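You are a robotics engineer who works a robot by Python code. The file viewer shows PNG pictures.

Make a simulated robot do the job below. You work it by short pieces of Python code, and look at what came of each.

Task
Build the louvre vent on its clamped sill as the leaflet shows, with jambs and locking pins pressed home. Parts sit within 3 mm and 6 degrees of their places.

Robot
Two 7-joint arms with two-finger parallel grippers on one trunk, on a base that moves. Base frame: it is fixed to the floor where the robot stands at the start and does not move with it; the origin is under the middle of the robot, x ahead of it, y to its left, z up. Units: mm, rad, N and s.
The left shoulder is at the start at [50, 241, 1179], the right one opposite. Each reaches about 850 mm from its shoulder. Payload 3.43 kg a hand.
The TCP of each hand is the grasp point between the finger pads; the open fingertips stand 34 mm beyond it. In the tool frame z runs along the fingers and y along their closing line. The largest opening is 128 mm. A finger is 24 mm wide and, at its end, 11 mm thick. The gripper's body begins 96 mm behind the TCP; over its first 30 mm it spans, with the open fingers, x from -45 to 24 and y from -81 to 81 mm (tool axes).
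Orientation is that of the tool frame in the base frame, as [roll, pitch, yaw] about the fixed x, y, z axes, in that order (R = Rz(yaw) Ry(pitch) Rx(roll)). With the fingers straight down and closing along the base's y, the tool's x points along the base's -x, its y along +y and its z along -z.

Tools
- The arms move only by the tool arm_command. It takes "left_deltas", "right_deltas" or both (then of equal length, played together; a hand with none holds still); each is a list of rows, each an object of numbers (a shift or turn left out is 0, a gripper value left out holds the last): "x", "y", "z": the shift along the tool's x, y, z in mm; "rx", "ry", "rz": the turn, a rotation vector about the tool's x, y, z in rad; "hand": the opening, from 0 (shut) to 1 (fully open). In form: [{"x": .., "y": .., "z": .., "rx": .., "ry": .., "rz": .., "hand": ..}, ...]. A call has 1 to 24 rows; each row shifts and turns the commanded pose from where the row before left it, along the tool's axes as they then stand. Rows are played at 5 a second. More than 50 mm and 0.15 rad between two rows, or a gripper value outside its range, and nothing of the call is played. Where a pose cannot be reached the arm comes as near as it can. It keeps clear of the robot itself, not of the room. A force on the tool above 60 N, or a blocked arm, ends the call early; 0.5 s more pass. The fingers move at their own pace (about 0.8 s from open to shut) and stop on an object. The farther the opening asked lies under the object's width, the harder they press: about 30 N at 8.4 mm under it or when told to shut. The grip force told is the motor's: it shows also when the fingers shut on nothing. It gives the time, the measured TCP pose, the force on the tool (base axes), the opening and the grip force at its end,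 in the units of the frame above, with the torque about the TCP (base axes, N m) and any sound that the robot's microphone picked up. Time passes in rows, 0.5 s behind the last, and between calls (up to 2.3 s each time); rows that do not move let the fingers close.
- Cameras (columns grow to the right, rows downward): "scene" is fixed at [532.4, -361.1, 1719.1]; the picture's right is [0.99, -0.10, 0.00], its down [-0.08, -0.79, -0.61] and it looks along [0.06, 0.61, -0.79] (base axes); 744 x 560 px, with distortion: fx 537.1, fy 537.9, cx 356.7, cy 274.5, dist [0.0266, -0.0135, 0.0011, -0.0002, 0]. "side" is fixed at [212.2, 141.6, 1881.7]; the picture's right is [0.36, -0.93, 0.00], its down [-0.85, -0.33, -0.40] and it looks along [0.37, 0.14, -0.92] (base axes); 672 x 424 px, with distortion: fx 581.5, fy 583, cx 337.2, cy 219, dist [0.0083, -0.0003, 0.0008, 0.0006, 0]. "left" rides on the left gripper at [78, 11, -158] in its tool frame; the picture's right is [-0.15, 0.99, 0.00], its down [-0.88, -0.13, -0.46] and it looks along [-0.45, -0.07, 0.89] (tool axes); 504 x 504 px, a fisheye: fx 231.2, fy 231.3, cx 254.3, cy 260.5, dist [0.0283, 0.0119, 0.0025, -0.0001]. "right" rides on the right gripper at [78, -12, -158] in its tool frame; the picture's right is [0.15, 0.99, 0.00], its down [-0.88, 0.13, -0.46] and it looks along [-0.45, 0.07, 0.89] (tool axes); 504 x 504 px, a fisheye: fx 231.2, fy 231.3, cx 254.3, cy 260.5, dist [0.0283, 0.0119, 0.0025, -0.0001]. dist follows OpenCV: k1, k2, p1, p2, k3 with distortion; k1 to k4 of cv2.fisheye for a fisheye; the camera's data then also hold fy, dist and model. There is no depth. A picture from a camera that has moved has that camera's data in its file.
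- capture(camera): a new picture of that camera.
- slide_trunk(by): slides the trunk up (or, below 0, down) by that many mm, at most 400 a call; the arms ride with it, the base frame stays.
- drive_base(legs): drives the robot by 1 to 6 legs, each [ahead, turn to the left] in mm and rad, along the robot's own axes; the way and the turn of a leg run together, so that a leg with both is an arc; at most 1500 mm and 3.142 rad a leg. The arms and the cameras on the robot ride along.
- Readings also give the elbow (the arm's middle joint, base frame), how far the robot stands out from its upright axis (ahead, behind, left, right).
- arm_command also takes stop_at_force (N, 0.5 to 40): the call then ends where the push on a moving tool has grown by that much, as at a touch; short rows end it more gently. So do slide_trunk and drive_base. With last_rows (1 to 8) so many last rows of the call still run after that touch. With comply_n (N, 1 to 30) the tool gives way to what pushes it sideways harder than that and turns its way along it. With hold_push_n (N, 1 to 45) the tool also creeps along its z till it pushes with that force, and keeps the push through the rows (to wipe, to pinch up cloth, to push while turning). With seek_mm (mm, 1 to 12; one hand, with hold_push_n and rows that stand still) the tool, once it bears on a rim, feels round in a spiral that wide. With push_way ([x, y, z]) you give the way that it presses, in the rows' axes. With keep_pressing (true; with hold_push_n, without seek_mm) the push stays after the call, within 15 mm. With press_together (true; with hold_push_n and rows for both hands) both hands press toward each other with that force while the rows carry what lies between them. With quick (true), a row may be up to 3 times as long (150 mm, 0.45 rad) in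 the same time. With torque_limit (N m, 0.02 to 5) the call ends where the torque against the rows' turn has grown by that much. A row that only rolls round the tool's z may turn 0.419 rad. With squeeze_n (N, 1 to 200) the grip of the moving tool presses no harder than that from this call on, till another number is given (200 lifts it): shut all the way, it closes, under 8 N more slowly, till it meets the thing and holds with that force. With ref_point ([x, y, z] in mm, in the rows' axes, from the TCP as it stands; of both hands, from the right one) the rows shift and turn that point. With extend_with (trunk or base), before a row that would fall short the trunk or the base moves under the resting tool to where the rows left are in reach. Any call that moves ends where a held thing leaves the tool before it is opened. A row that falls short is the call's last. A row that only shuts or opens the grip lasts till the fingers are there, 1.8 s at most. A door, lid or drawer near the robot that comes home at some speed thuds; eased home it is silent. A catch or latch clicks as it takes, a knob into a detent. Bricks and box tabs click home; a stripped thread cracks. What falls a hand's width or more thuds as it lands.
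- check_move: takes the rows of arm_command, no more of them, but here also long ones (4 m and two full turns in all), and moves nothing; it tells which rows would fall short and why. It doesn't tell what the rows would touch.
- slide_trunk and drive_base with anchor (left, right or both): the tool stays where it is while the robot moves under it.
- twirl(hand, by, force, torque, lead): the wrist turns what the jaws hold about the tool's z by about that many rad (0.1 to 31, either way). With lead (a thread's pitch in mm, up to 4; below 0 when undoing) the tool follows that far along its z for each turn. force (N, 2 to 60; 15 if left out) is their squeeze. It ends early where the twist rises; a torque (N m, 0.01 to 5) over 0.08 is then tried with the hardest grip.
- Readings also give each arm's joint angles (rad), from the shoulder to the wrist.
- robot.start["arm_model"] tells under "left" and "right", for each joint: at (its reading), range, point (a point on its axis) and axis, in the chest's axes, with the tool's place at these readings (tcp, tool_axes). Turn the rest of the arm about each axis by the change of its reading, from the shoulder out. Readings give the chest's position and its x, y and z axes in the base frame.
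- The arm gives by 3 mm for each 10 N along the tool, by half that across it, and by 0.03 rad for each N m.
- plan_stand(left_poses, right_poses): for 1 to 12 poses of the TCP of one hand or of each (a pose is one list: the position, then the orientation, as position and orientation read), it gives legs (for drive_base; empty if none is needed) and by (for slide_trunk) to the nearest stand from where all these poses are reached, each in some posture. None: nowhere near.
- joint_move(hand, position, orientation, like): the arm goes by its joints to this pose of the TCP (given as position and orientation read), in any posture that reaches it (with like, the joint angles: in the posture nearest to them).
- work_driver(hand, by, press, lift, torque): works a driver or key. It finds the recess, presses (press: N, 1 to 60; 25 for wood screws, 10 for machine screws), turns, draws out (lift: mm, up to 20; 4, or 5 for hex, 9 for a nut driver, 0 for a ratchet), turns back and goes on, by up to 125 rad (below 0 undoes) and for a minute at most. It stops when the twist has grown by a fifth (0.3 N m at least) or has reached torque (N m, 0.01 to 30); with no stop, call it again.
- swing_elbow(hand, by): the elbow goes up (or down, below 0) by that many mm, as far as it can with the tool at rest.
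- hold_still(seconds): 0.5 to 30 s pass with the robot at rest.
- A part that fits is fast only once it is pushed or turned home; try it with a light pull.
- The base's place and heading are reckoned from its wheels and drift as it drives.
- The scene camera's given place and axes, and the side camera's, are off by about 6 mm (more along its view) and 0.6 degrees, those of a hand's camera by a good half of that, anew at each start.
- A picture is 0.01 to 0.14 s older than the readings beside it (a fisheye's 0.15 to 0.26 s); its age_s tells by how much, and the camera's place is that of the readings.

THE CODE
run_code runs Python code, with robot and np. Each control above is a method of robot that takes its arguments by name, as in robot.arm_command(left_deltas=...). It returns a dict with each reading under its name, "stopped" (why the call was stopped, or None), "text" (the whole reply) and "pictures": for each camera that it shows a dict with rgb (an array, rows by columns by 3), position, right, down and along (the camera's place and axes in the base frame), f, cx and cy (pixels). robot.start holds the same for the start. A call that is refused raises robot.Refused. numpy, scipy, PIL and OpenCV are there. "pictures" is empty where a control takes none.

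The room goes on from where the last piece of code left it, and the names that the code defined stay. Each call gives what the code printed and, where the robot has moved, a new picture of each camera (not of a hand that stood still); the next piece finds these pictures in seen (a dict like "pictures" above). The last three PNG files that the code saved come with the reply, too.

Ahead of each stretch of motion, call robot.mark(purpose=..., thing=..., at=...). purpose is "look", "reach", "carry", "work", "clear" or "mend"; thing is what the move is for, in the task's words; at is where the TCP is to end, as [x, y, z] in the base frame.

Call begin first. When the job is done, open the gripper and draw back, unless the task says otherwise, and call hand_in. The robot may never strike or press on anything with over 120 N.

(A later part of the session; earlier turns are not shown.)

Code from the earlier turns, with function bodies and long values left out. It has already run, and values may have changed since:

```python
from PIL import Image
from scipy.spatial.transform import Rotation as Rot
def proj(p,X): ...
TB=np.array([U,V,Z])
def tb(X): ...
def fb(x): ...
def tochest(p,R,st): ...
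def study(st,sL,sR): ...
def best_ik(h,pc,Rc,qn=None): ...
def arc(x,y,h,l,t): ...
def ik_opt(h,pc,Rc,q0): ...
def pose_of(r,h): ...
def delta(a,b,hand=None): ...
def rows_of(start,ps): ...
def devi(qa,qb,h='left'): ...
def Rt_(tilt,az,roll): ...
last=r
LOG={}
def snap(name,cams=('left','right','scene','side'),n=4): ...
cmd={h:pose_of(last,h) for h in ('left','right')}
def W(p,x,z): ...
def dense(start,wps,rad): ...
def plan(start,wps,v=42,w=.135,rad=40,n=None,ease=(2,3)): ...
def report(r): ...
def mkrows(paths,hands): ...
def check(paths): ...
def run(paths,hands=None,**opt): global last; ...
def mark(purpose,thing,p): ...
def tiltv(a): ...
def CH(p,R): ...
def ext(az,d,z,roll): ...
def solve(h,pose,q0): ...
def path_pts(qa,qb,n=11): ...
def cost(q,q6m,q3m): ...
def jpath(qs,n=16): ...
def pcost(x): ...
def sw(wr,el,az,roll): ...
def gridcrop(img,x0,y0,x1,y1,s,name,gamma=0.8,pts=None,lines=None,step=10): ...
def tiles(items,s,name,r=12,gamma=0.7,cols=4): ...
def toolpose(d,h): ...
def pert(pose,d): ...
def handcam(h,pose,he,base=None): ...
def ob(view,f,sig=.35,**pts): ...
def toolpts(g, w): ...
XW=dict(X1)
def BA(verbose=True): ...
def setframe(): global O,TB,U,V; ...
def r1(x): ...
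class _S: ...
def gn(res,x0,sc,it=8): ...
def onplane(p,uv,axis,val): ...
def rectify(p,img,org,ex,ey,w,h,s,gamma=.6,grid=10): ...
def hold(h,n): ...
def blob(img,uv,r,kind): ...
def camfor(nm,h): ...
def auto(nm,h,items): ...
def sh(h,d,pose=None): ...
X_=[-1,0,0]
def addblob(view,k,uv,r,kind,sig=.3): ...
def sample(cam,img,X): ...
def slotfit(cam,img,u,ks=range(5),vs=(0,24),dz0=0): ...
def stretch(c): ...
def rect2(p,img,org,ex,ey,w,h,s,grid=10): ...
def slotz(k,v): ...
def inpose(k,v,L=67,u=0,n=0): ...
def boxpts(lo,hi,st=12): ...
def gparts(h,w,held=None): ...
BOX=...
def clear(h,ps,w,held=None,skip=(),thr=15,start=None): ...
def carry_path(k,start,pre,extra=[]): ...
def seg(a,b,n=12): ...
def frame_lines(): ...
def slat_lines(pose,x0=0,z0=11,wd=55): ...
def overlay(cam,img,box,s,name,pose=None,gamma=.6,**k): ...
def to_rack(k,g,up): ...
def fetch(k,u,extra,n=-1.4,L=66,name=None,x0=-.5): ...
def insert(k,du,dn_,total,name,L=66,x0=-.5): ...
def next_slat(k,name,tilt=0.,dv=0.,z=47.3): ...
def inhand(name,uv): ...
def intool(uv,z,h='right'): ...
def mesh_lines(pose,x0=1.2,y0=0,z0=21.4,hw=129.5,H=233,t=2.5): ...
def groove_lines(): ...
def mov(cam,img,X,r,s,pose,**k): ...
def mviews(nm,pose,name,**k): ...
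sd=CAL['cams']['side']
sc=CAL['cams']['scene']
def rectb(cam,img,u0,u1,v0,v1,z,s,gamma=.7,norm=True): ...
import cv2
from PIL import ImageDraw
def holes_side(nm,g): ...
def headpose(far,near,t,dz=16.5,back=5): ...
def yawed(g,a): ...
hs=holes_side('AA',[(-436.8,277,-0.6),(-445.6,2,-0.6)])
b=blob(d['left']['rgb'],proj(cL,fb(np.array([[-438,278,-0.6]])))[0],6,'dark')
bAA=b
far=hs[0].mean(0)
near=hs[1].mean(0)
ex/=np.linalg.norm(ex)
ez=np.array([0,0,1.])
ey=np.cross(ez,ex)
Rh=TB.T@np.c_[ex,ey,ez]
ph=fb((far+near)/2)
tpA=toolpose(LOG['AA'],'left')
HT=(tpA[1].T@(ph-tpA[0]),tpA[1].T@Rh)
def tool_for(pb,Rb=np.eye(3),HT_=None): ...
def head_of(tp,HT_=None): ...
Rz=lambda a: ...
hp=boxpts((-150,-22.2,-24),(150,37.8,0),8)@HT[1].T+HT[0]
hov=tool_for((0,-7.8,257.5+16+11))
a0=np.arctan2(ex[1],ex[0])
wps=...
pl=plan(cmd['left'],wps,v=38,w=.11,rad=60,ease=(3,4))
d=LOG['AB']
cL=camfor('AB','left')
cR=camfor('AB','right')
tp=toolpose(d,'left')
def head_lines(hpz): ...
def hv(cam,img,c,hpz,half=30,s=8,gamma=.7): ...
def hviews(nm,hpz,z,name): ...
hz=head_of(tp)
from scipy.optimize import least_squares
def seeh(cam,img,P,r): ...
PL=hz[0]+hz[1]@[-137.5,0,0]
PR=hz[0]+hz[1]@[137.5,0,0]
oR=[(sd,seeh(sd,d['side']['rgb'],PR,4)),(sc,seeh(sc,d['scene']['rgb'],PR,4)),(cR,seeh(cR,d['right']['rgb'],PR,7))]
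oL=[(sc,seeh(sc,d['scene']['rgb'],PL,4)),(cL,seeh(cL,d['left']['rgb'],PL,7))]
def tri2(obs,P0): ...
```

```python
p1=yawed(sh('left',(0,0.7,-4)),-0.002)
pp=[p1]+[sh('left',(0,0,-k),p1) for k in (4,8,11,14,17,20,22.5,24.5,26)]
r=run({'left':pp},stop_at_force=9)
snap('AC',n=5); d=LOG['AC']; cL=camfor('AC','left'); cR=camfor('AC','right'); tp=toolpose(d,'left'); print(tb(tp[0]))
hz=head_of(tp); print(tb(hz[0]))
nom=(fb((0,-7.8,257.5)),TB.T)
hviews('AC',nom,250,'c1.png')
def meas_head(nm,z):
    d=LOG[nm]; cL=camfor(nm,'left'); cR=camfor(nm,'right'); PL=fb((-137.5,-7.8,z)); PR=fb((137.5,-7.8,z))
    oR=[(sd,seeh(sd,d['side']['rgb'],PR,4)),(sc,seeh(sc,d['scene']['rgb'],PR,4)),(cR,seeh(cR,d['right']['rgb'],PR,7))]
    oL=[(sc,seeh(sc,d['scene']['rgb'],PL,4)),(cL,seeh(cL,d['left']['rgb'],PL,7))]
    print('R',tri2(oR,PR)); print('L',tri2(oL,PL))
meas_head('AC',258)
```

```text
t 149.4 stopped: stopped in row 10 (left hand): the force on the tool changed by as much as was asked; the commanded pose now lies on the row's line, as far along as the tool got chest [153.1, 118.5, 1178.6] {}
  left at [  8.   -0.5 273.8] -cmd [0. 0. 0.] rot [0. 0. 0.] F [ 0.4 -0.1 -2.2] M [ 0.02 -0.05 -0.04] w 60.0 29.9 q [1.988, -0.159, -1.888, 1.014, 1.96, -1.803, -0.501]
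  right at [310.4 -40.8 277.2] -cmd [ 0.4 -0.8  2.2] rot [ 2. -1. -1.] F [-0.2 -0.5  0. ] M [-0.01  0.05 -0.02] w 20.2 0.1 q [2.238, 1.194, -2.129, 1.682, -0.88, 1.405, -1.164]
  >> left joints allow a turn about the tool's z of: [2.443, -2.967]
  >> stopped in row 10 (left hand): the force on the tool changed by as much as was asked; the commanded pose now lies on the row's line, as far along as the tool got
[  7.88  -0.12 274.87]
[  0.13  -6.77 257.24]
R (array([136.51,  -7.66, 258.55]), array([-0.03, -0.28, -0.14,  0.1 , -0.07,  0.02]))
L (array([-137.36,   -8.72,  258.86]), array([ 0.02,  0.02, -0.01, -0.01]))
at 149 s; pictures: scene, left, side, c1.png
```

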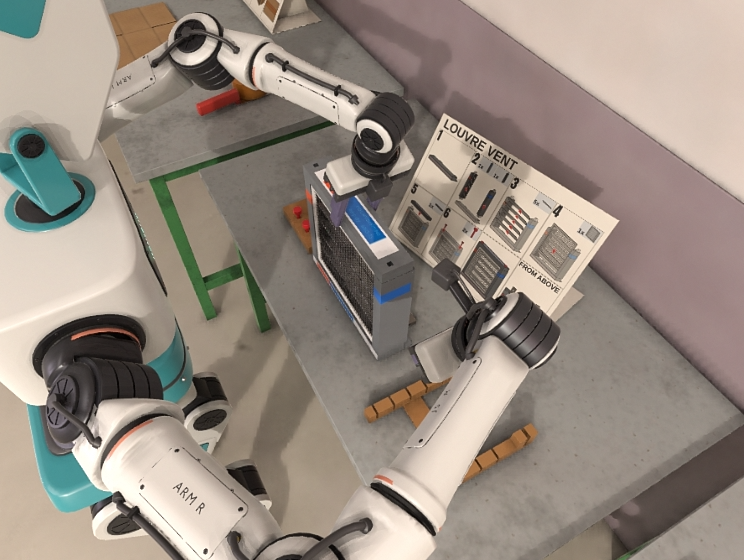

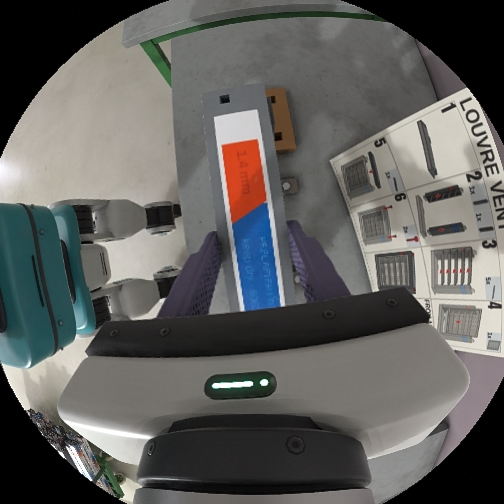

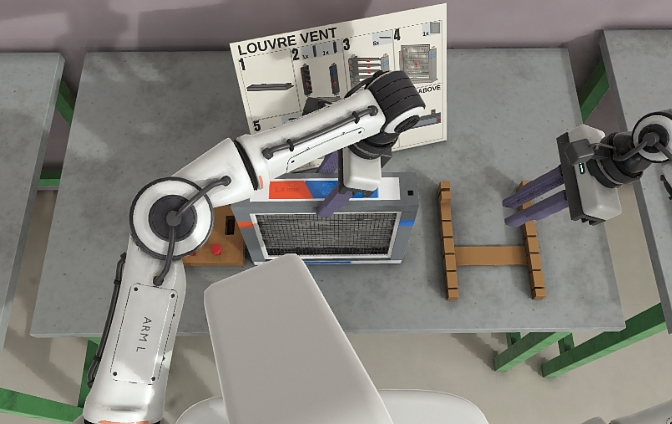

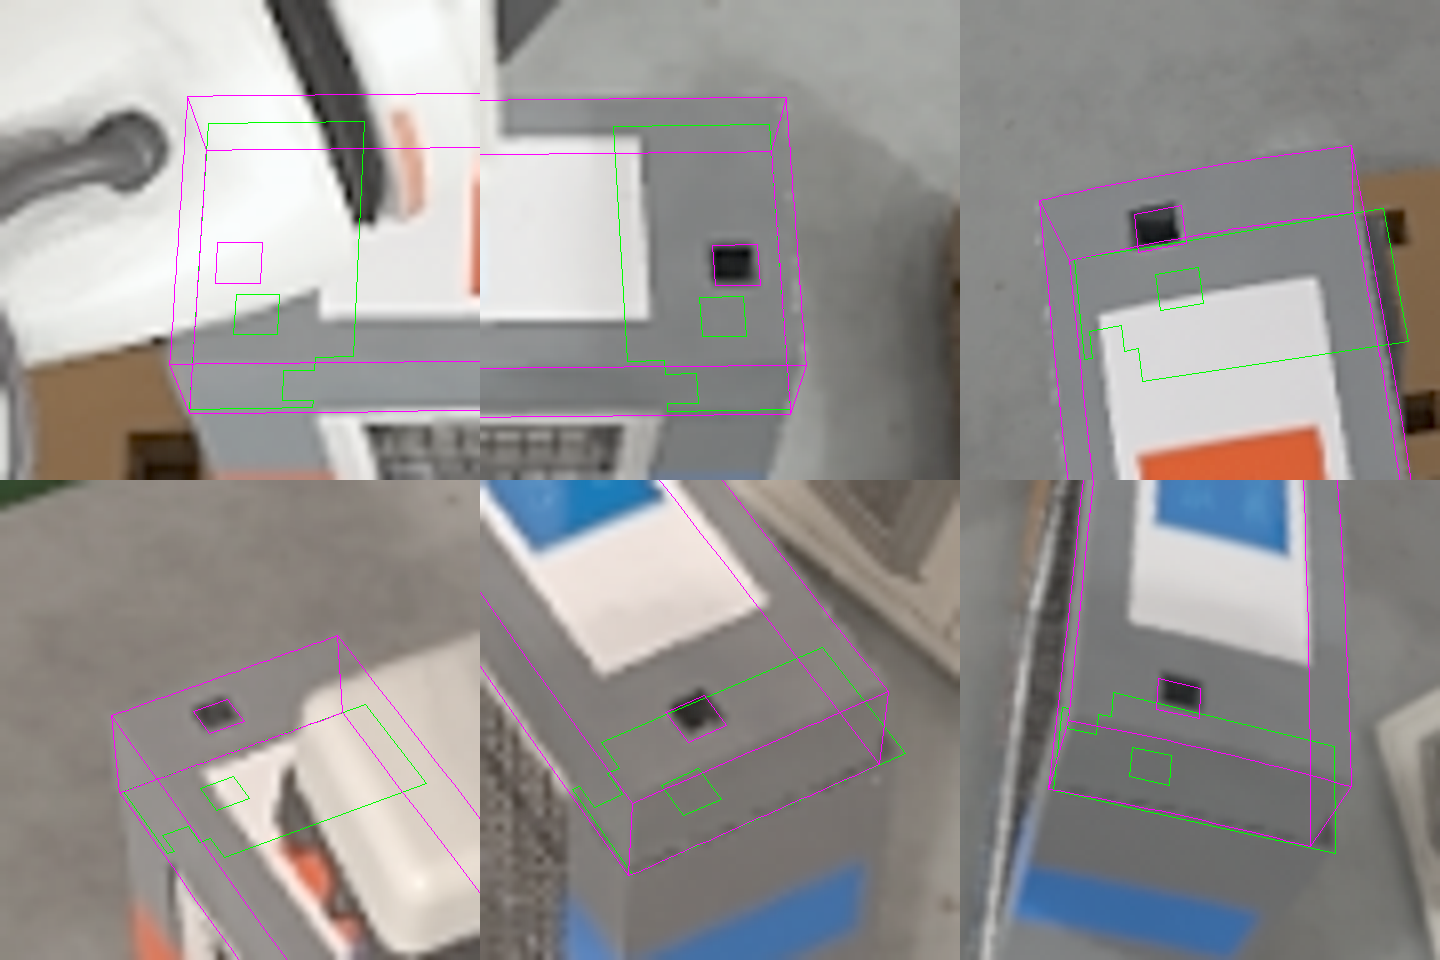

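```python
def cropat(cam,img,P,half,s,gamma=.7,lines=None):
    uv=proj(cam,fb(np.array([P],float)))[0]; x0,y0=int(uv[0]-half),int(uv[1]-half)
    im=Image.fromarray(np.clip(img,0,255).astype(np.uint8)).crop((x0,y0,x0+2*half,y0+2*half)).resize((2*half*s,2*half*s),Image.BICUBIC)
    im=Image.fromarray(((np.array(im)/255.)**gamma*255).astype(np.uint8)); dr=ImageDraw.Draw(im)
    for l in (lines or []): dr.line([tuple(q) for q in ((proj(cam,l)-[x0,y0]+.5)*s)],fill=(0,255,255))
    return np.array(im)
cands=[]
for nm,dd in LOG.items():
    for h in('left','right'):
        if h in dd and 'r' in dd:
            try:
                c=camfor(nm,h)
            except Exception as e: continue
            for pn in('pinL','pinR'):
                uv=proj(c,np.array([XW[pn]]))[0]
                if 10<uv[0]<494 and 10<uv[1]<494:
                    px=dd[h]['rgb'][int(uv[1]),int(uv[0])].astype(float)
                    if px[0]>1.8*px[1]: cands.append((round(np.linalg.norm(c['position']-XW[pn])),nm,h,pn,tb(c['position']).round()))
cands.sort(key=lambda x:x[0]); 
for c in cands[:14]: print(c)
T=[]
for _,nm,h,pn,_p in cands[:5]: T.append(cropat(camfor(nm,h),LOG[nm][h]['rgb'],tb(XW[pn])-[0,0,8],20,12))
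T.append(cropat(sc,LOG['Y']['scene']['rgb'],(-245,-11,12),20,12))
Image.fromarray(np.vstack([np.hstack(T[:3]),np.hstack(T[3:])])).save('c1.png')
gridcrop(LOG['AA']['side']['rgb'],300,92,400,170,12,'c2.png',0.9)
```

```text
(297, 'N', 'right', 'pinR', array([ -76., -220.,  176.]))
(314, 'S4', 'right', 'pinR', array([ -77., -157.,  261.]))
(321, 'R2', 'right', 'pinR', array([ -75., -221.,  217.]))
(349, 'G', 'left', 'pinR', array([-214.,   16.,  370.]))
(351, 'S5', 'right', 'pinR', array([ -75., -156.,  307.]))
(352, 'R3', 'right', 'pinR', array([ -73., -221.,  264.]))
(353, 'G', 'left', 'pinL', array([-214.,   16.,  370.]))
(357, 'F', 'left', 'pinR', array([-212.,   15.,  378.]))
(362, 'F', 'left', 'pinL', array([-212.,   15.,  378.]))
(364, 'H', 'left', 'pinL', array([-403.,   61.,  354.]))
(368, 'D', 'left', 'pinL', array([-274.,   61.,  383.]))
(372, 'D', 'left', 'pinR', array([-274.,   61.,  383.]))
(380, 'R4', 'right', 'pinR', array([ -77., -220.,  305.]))
(402, 'R4', 'right', 'pinL', array([ -77., -220.,  305.]))
at 149 s; pictures: c1.png, c2.png
```

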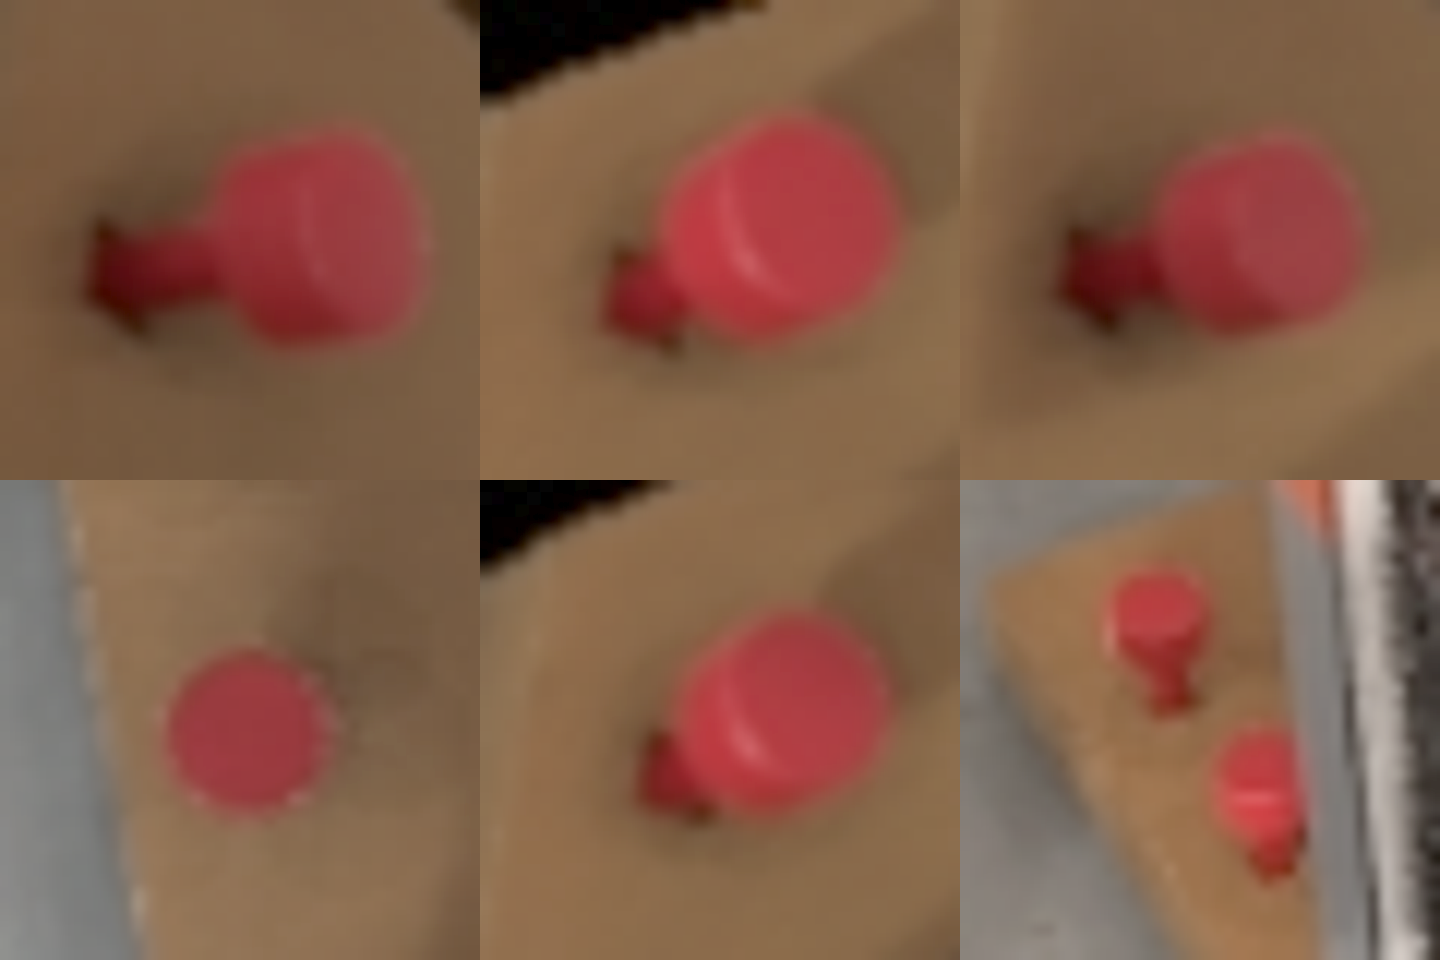

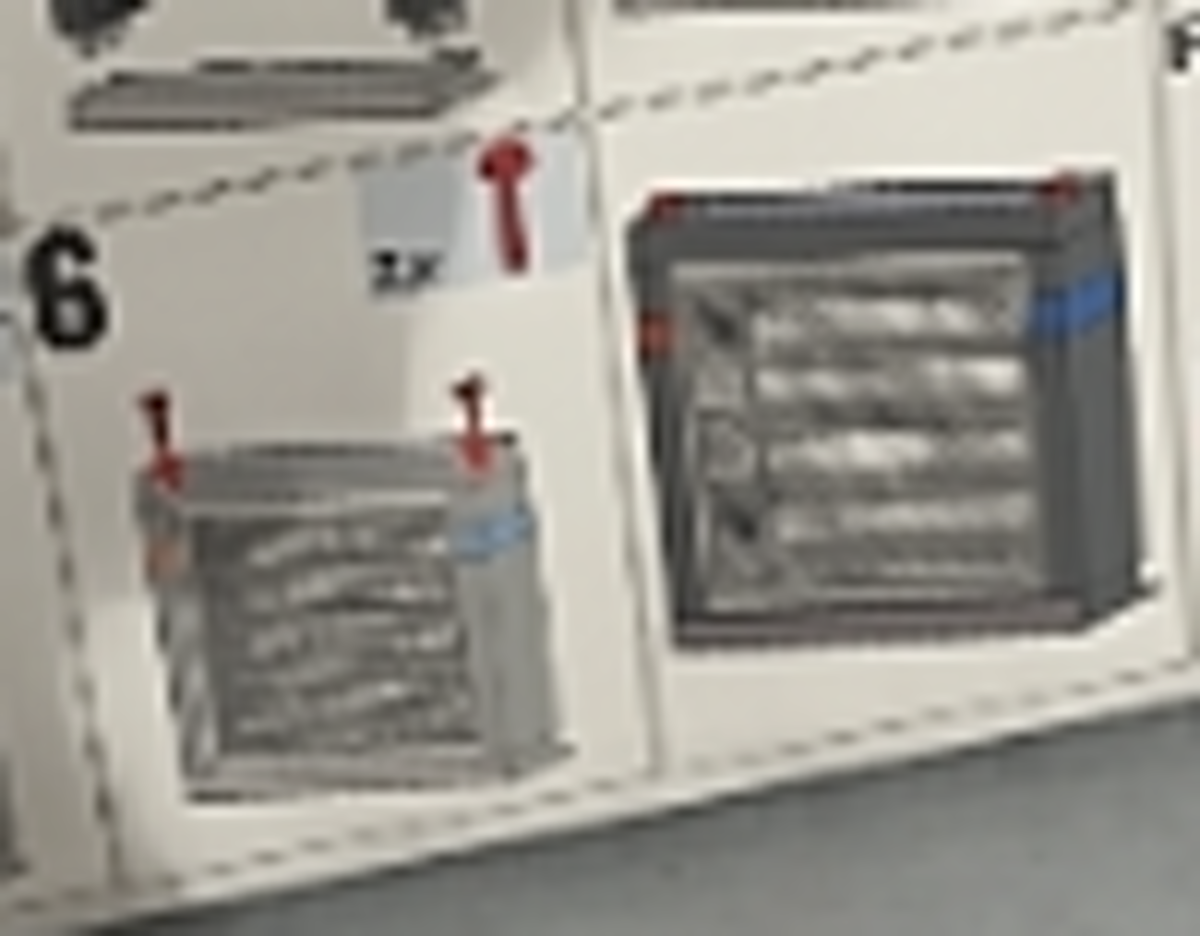

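```python
from scipy.optimize import minimize
th=np.linspace(0,2*np.pi,40)
def circ(p,R,r,z): return p+np.c_[r*np.cos(th),r*np.sin(th),np.full(len(th),z)]@R.T
def pin_lines(p,R=None,r=10,T=12,L=45,rs=4):
    R=TB.T if R is None else R
    return [circ(p,R,r,0),circ(p,R,r,-T),circ(p,R,rs,-T-L)]
def render(cam,x0,y0,n,p,R,r,T,L,rs=4,ss=6):
    m=np.zeros((n*ss,n*ss),np.uint8)
    for pts in (np.vstack([circ(p,R,r,0),circ(p,R,r,-T)]),np.vstack([circ(p,R,rs,-T),circ(p,R,rs,-T-L)])):
        q=((proj(cam,pts)-[x0,y0]+.5)*ss-.5); hull=cv2.convexHull((q*16).astype(np.int32)); cv2.fillConvexPoly(m,hull,255,cv2.LINE_AA,4)
    return cv2.GaussianBlur(cv2.resize(m.astype(np.float32)/255,(n,n),interpolation=cv2.INTER_AREA),(0,0),.6)
def redness(img):
    im=img.astype(np.float32)+3; return (im[...,0]-im[...,1])/(im[...,0]+im[...,1]) + 0.6*(im[...,2]-im[...,1])/(im[...,2]+im[...,1])
def patch(cam,img,P,n=32):
    uv=proj(cam,np.array([P]))[0]; x0,y0=int(uv[0]-n/2),int(uv[1]-n/2); rr=redness(img[y0:y0+n,x0:x0+n]); 
    lo=np.percentile(rr,35); hi=np.median(rr[rr>(lo+rr.max())/2]); return cam,x0,y0,n,np.clip((rr-lo)/(hi-lo),0,1)
views={'pinR':[('N','right'),('S4','right'),('R2','right'),('G','left'),('F','left'),('D','left'),('R3','right')],'pinL':[('G','left'),('F','left'),('H','left'),('D','left'),('R4','right')]}
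PF={}
for pn,vs in views.items():
    P0=XW[pn]-[0,0,8]
    pats=[patch(camfor(nm,h),LOG[nm][h]['rgb'],P0) for nm,h in vs]+[patch(sd,LOG['AA']['side']['rgb'],P0,20),patch(sc,LOG['A']['scene']['rgb'] if False else LOG['AA']['scene']['rgb'],P0,18)]
    def res(x): return np.concatenate([(render(c,x0,y0,n,fb(x[:3]),TB.T,x[3],x[4],x[5])-m).ravel() for c,x0,y0,n,m in pats])
    s=least_squares(res,np.r_[tb(XW[pn]),10,12,15],diff_step=None,x_scale=1,jac=lambda x:np.array([(res(x+e*.3)-res(x-e*.3))/.6 for e in np.eye(6)]).T,max_nfev=15)
    print(pn,s.x.round(2),s.cost); PF[pn]=s.x
x=PF['pinR']; T=[cropat(camfor(nm,h),LOG[nm][h]['rgb'],x[:3]-[0,0,8],20,12,lines=pin_lines(fb(x[:3]),None,x[3],x[4],x[5])) for nm,h in views['pinR'][:5]]
T.append(cropat(sc,LOG['AA']['scene']['rgb'],(-245,-11,12),20,12,lines=sum([pin_lines(fb(x[:3]),None,x[3],x[4],x[5]) for x in PF.values()],[])))
Image.fromarray(np.vstack([np.hstack(T[:3]),np.hstack(T[3:])])).save('c1.png')
```

```text
pinR [-220.43  -10.69   25.52    9.42    9.71   17.06] 37.255608
pinL [-270.28  -10.63   25.68    9.51    8.78   18.41] 10.45475
at 149 s; pictures: c1.png
```

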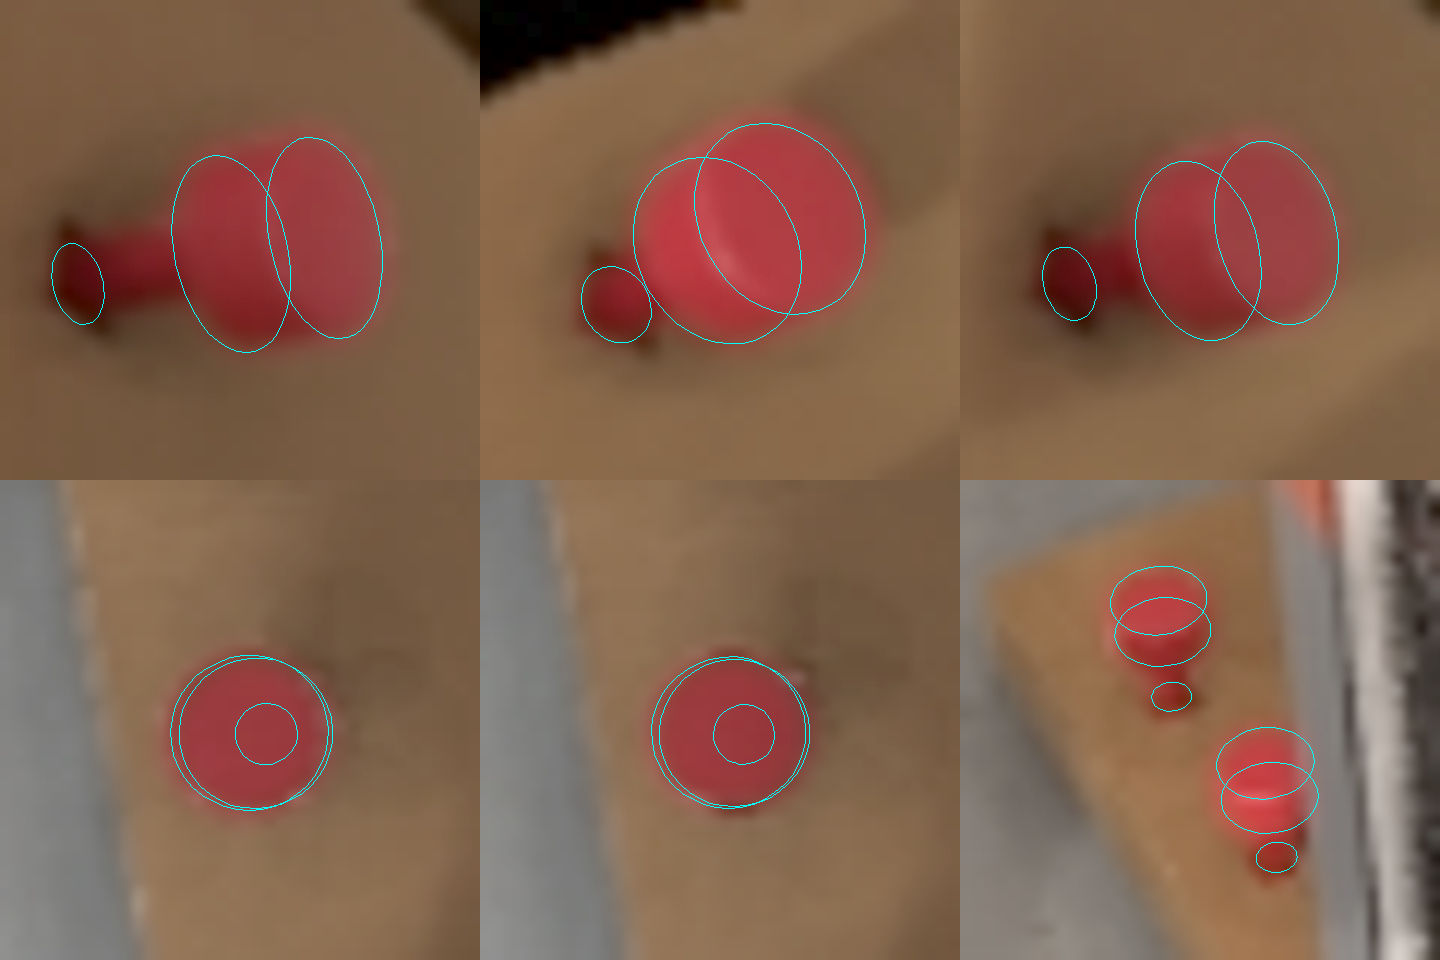

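```python
def pingrip(P,t,depth,off=0.):
    # P: top centre of the pin (bench). fingertip end passes 'depth' under the top at the pin's axis; off: pin's offset along tool x
    z=np.array([np.sin(t),0,-np.cos(t)]); x=np.array([-np.cos(t),0,-np.sin(t)])
    return W(np.array(P,float)-[0,0,depth]-34*z-off*x,x,z)
for t in (0.05,0.1,0.15,0.2):
    g=pingrip((-220.4,-10.7,26),t,7.5)
    path=[sh('left',(0,0,45)),sh('left',(-230,0,290),g) if False else sh('left',(0,0,300),g),g,sh('left',(0,0,320),g),pingrip((0,-7.8,335),t,7.5),pingrip((137.5,-7.8,320),t,7.5),pingrip((137.5,-7.8,268),t,7.5)]
    print(t,end=' '); check({'left':path})
```

```text
0.05 check: left hand would fall short: row 6 (row 6: the arm would meet the robot's body; short by 12.0 mm and 0.0 rad; another posture of the arm reaches the last pose; with extend_with the robot looks for a place from which the rows are in reach)
0.1 check: every row is in reach
0.15 check: every row is in reach
0.2 check: every row is in reach
at 149 s; pictures: scene, side
```

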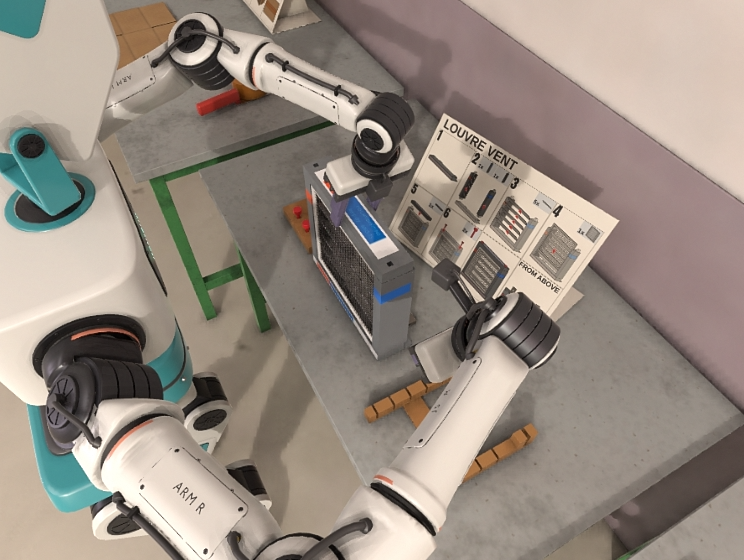

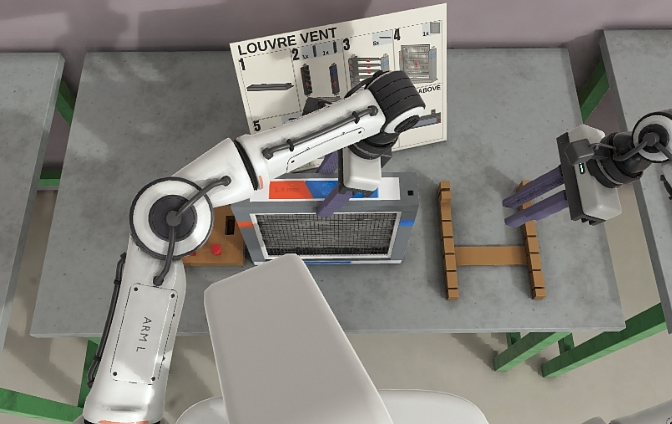

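```python
cmd['left']=toolpose(LOG['AC'],'left')
BOX['head']=((-150,-30,233),(150,30,258.5)); BOX['block']=((-334,-33,-25),(-179,96,0)); BOX['pinL']=((-280,-21,0),(-260,-1,26))
tP=0.15
gP=pingrip((-220.4,-10.7,26),tP,7.5,2)
pre=sh('left',(0,0,28),gP)
up=sh('left',(0,0,52))
top=sh('left',(-5,0,285),gP)
prel=hold('left',2)+plan(cmd['left'],[up,W((-110,-5,338),X_,(-np.sin(.05),0,-np.cos(.05))),top,pre],v=40,rad=45,ease=(2,4))
print(len(prel),tb(pre[0])); check({'left':prel}); clear('left',prel[2:],80,thr=25)
```

```text
18 [-223.5   -10.7    80.42]
check: every row is in reach
near: {('fing', 'mesh'): (17.7, 0), ('fing', 'head'): (9.6, 0)}
at 149 s; pictures: scene, side
```

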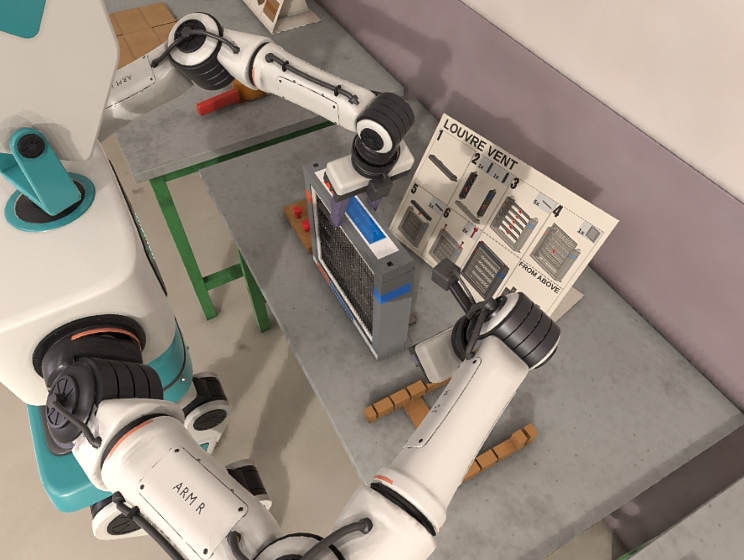

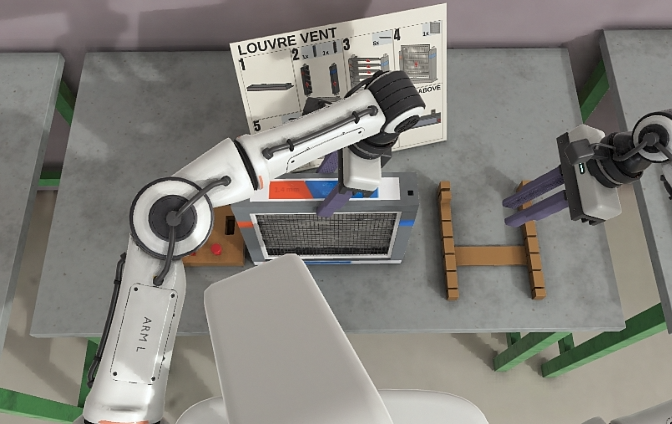

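```python
mark('clear','head',up[0])
p0=hold('left',3)+plan(cmd['left'],[up],v=26,ease=(1,0))
r=run({'left':p0},hands={'left':{0:0.64}})
if not r['stopped']:
    mark('reach','locking pin',gP[0])
    p1=plan(cmd['left'],[W((-110,-5,338),X_,(-np.sin(.05),0,-np.cos(.05))),top,pre],v=40,rad=45,ease=(1,4))
    r=run({'left':p1},hands={'left':{2:0.36}})
snap('AD',n=5); d=LOG['AD']; cL=camfor('AD','left'); cR=camfor('AD','right'); tp=toolpose(d,'left'); print(tb(tp[0]))
nom=(fb((0,-7.8,257.7)),TB.T)
hviews('AD',nom,250,'c1.png')
pl_=sum([pin_lines(fb(x[:3]),None,10,10,17) for x in PF.values()],[])
Image.fromarray(np.hstack([cropat(cL,d['left']['rgb'],(-235,-11,20),70,5,lines=pl_),cropat(sd,d['side']['rgb'],(-235,-11,20),35,10,lines=pl_)])).save('c2.png')
```

```text
t 151.6 stopped: None chest [153.0, 118.5, 1178.7] {}
  left at [  7.   -0.6 325.1] -cmd [-0.9 -0.5 -1.8] rot [-0. -2.  1.] F [ 0.   0.1 -0.1] M [ 0.02  0.02 -0.02] w 82.2 0.2 q [2.051, -0.175, -1.831, 0.929, 1.969, -1.906, -0.557]
  right at [310.4 -40.8 277.3] -cmd [ 0.4 -0.8  2.3] rot [ 2. -1. -1.] F [ 0.4 -0.5 -0.5] M [0.04 0.01 0.  ] w 20.2 0.1 q [2.238, 1.194, -2.129, 1.682, -0.88, 1.405, -1.164]
  >> left joints allow a turn about the tool's z of: [2.443, -2.618]
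t 155.0 stopped: None chest [151.6, 118.8, 1178.7] {}
  left at [-224.5  -12.2   79.5] -cmd [-1.  -1.5 -0.9] rot [ 3. -1.  1.] F [0.1 0.4 1.2] M [-0.01  0.04  0.02] w 45.7 0.1 q [1.651, 0.862, -1.943, 1.709, 1.691, -1.145, -0.78]
  right at [310.4 -41.1 277.3] -cmd [ 0.4 -1.1  2.3] rot [ 3.  0. -1.] F [ 0.2 -0.2  0.4] M [ 0.01  0.02 -0.02] w 20.2 0.1 q [2.234, 1.196, -2.133, 1.684, -0.881, 1.4, -1.166]
  >> left joints allow a turn about the tool's z of: [2.094, -3.84]
[-224.77  -12.44   80.45]
at 155 s; pictures: scene, left, side, c1.png, c2.png
```

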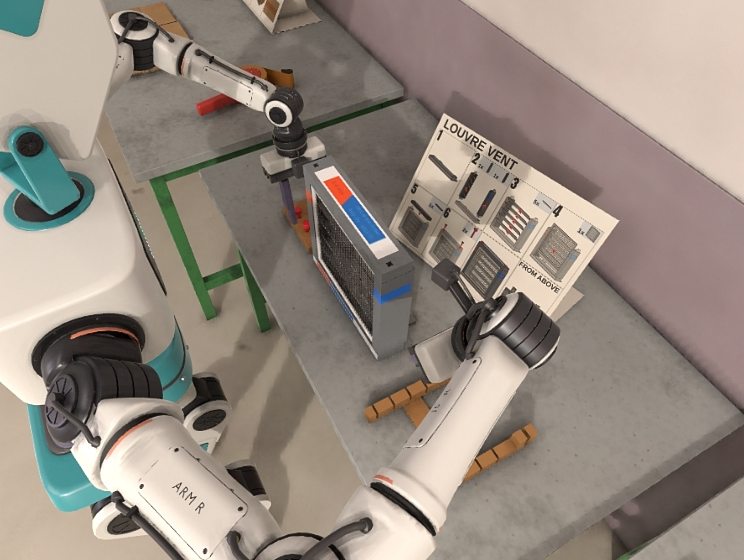

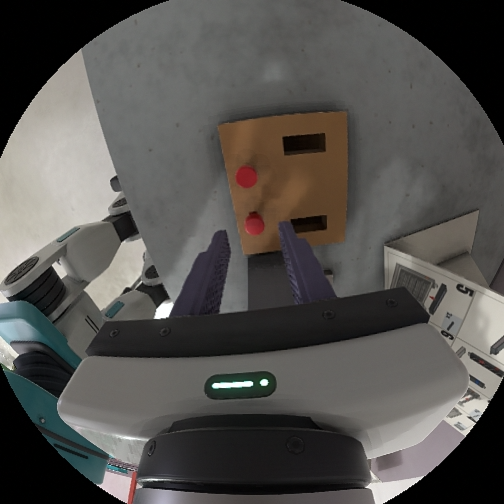

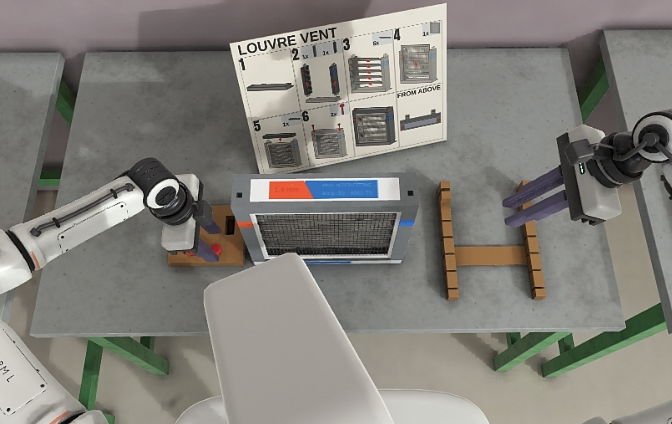

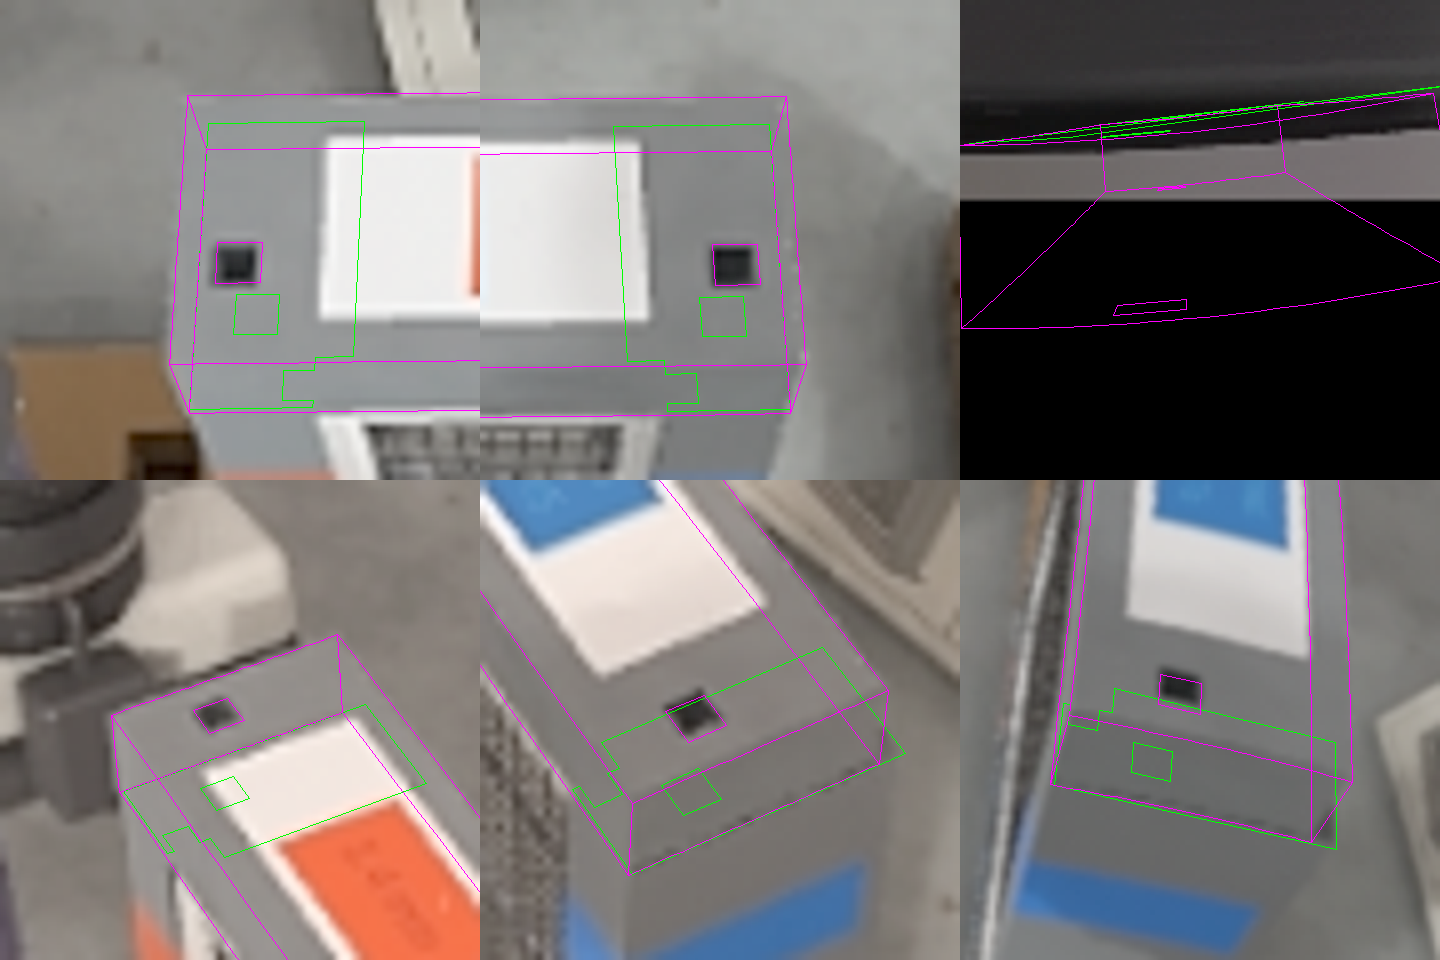

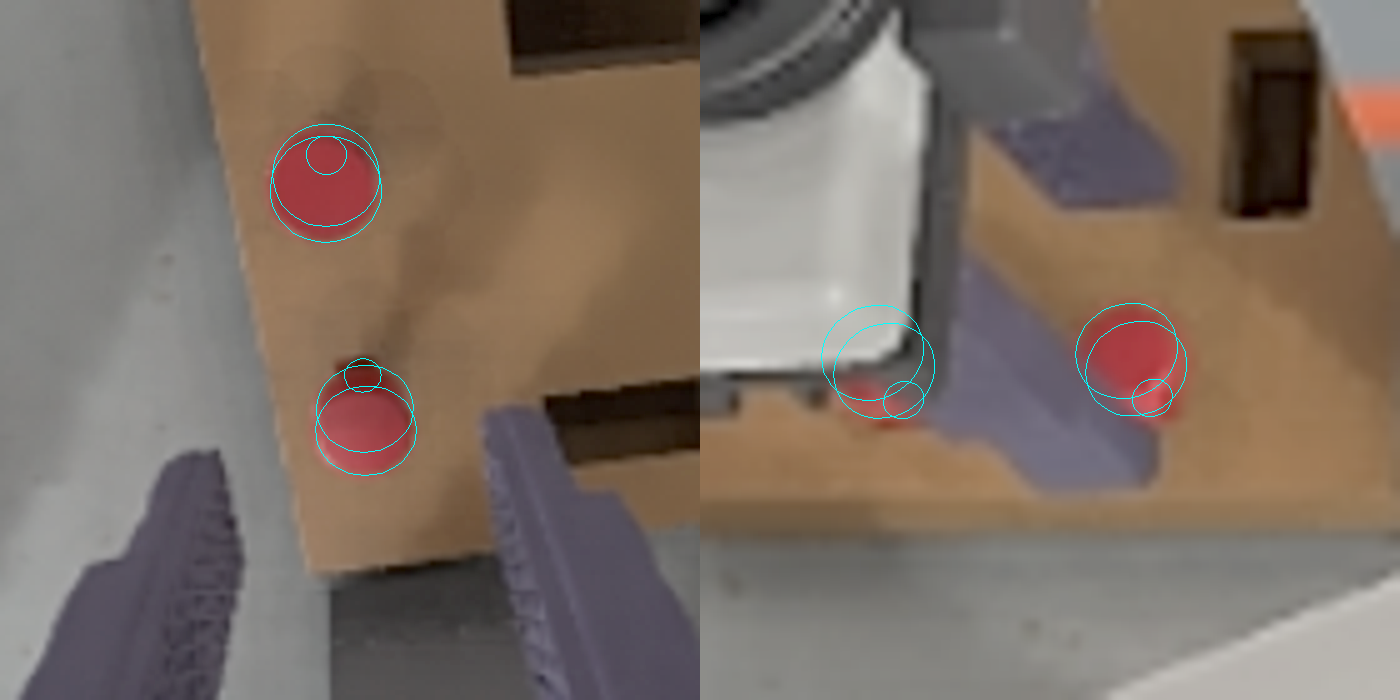

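```python
def fing_lines(tp,w):
    L=[]
    for s_ in(-1,1):
        y0=s_*w/2; y1=s_*(w/2+8)
        for o in ([[-12,y0,0],[-12,y0,34],[12,y0,34],[12,y0,0]],[[-12,y0,34],[-12,y1,34],[12,y1,34],[12,y0,34]]):
            L.append(tp[0]+np.array(o,float)@tp[1].T)
    return L
fl=fing_lines(tp,45.7)
Image.fromarray(np.hstack([cropat(cL,d['left']['rgb'],(-220,-11,45),48,5,lines=fl),cropat(sd,d['side']['rgb'],(-220,-11,45),30,8,lines=fl),cropat(sc,d['scene']['rgb'],(-220,-11,45),30,8,lines=fl)])).save('c1.png')
for pn in PF:
    c,x0,y0,n,m=patch(cL,d['left']['rgb'],fb(PF[pn][:3]-[0,0,6]),40)
    res=lambda x:(render(c,x0,y0,n,fb((x[0],x[1],26)),TB.T,x[2],10,17)-m).ravel()
    s=least_squares(res,np.r_[PF[pn][:2],10],jac=lambda x:np.array([(res(x+e*.3)-res(x-e*.3))/.6 for e in np.eye(3)]).T,max_nfev=15); print(pn,s.x)
HR=[onplane(c,seeh(c,d[k]['rgb'],fb((137.2,-7.8,258)),r),2,257.8) for c,k,r in((sd,'side',4),(sc,'scene',4),(cR,'right',7))]
HL=[onplane(c,seeh(c,d[k]['rgb'],fb((-137.8,-7.8,258)),r),2,257.8) for c,k,r in((sd,'side',4),(sc,'scene',4))]
print(np.array(HR),np.array(HL))
```

```text
pinR [-220.16  -11.2     9.4 ]
pinL [-270.32  -11.28    9.37]
[[136.54  -8.59 257.8 ]
 [136.01  -7.86 257.8 ]
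 [135.42  -8.08 257.8 ]] [[-138.2    -8.73  257.8 ]
 [-139.23   -8.38  257.8 ]]
at 155 s; pictures: c1.png
```

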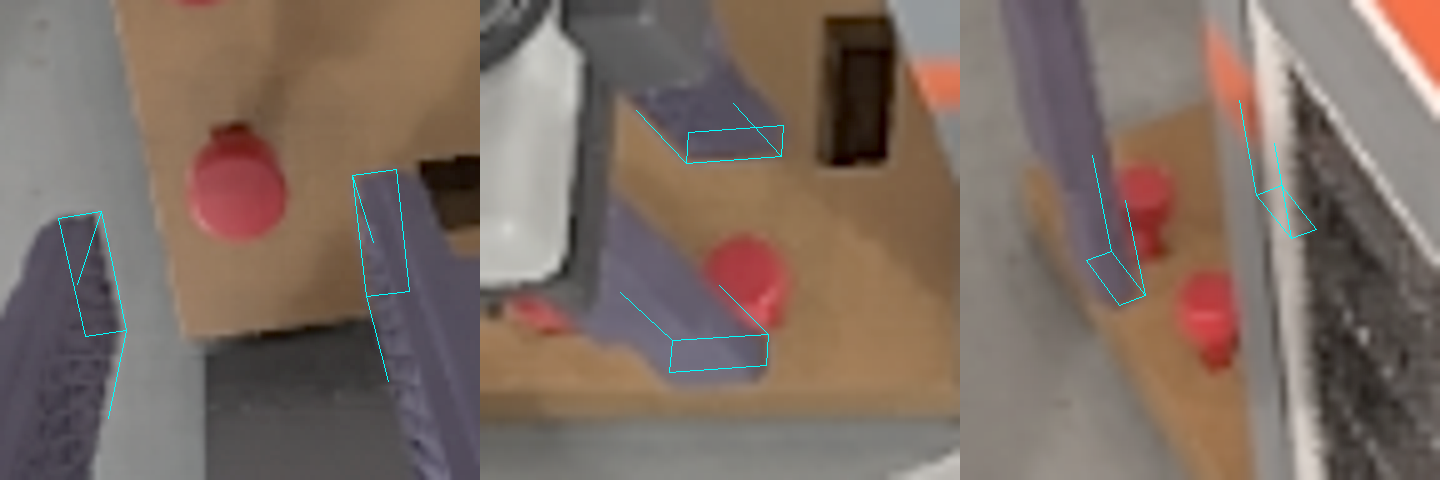

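```python
g=sh('left',(1.3,1.2,-28))
pp=plan(cmd['left'],[g],v=8,ease=(0,1))
r=run({'left':pp},hands={'left':{1:0.27}},stop_at_force=5)
if not r['stopped']:
    r=run({'left':hold('left',1)},hands={'left':{0:0.0}})
snap('AE',n=5); d=LOG['AE']; cL=camfor('AE','left'); tp=toolpose(d,'left'); print(tb(tp[0]))
w=last['left_gripper_width']; fl=fing_lines(tp,w)+pin_lines(fb((-220.2,-11.2,26)),None,9.6,10,17)
Image.fromarray(np.hstack([cropat(cL,d['left']['rgb'],(-220,-11,22),30,8,lines=fl),cropat(sd,d['side']['rgb'],(-220,-11,22),20,12,lines=fl),cropat(sc,d['scene']['rgb'],(-220,-11,22),20,12,lines=fl)])).save('c1.png')
```

```text
t 156.6 stopped: None chest [151.8, 118.8, 1178.7] {}
  left at [-222.4  -11.    52.8] -cmd [-0.2 -1.5  0.4] rot [3. 1. 1.] F [-0.3  0.   1. ] M [ 0.    0.01 -0.01] w 34.5 0.1 q [1.59, 0.836, -1.95, 1.67, 1.658, -1.096, -0.785]
  right at [310.5 -40.9 277.3] -cmd [ 0.5 -0.9  2.3] rot [ 1. -1. -3.] F [-1.  -0.4  0.1] M [0.02 0.03 0.  ] w 20.2 0.0 q [2.234, 1.196, -2.133, 1.684, -0.881, 1.4, -1.166]
  >> left joints allow a turn about the tool's z of: [2.094, -3.84]
t 157.3 stopped: None chest [151.8, 118.8, 1178.7] {}
  left at [-222.5  -10.9   52.7] -cmd [-0.3 -1.4  0.3] rot [3. 1. 1.] F [-0.5  0.3  0.1] M [0.   0.03 0.02] w 18.0 29.6 q [1.59, 0.836, -1.95, 1.67, 1.658, -1.096, -0.785]
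  right at [310.5 -40.9 277.3] -cmd [ 0.5 -0.9  2.3] rot [ 1. -1. -3.] F [ 0.7 -0.2 -0.7] M [-0.01 -0.03 -0.01] w 20.2 0.0 q [2.234, 1.196, -2.133, 1.684, -0.881, 1.4, -1.166]
  >> left joints allow a turn about the tool's z of: [2.094, -3.84]
[-222.52  -11.2    52.64]
at 157 s; pictures: scene, left, side, c1.png
```

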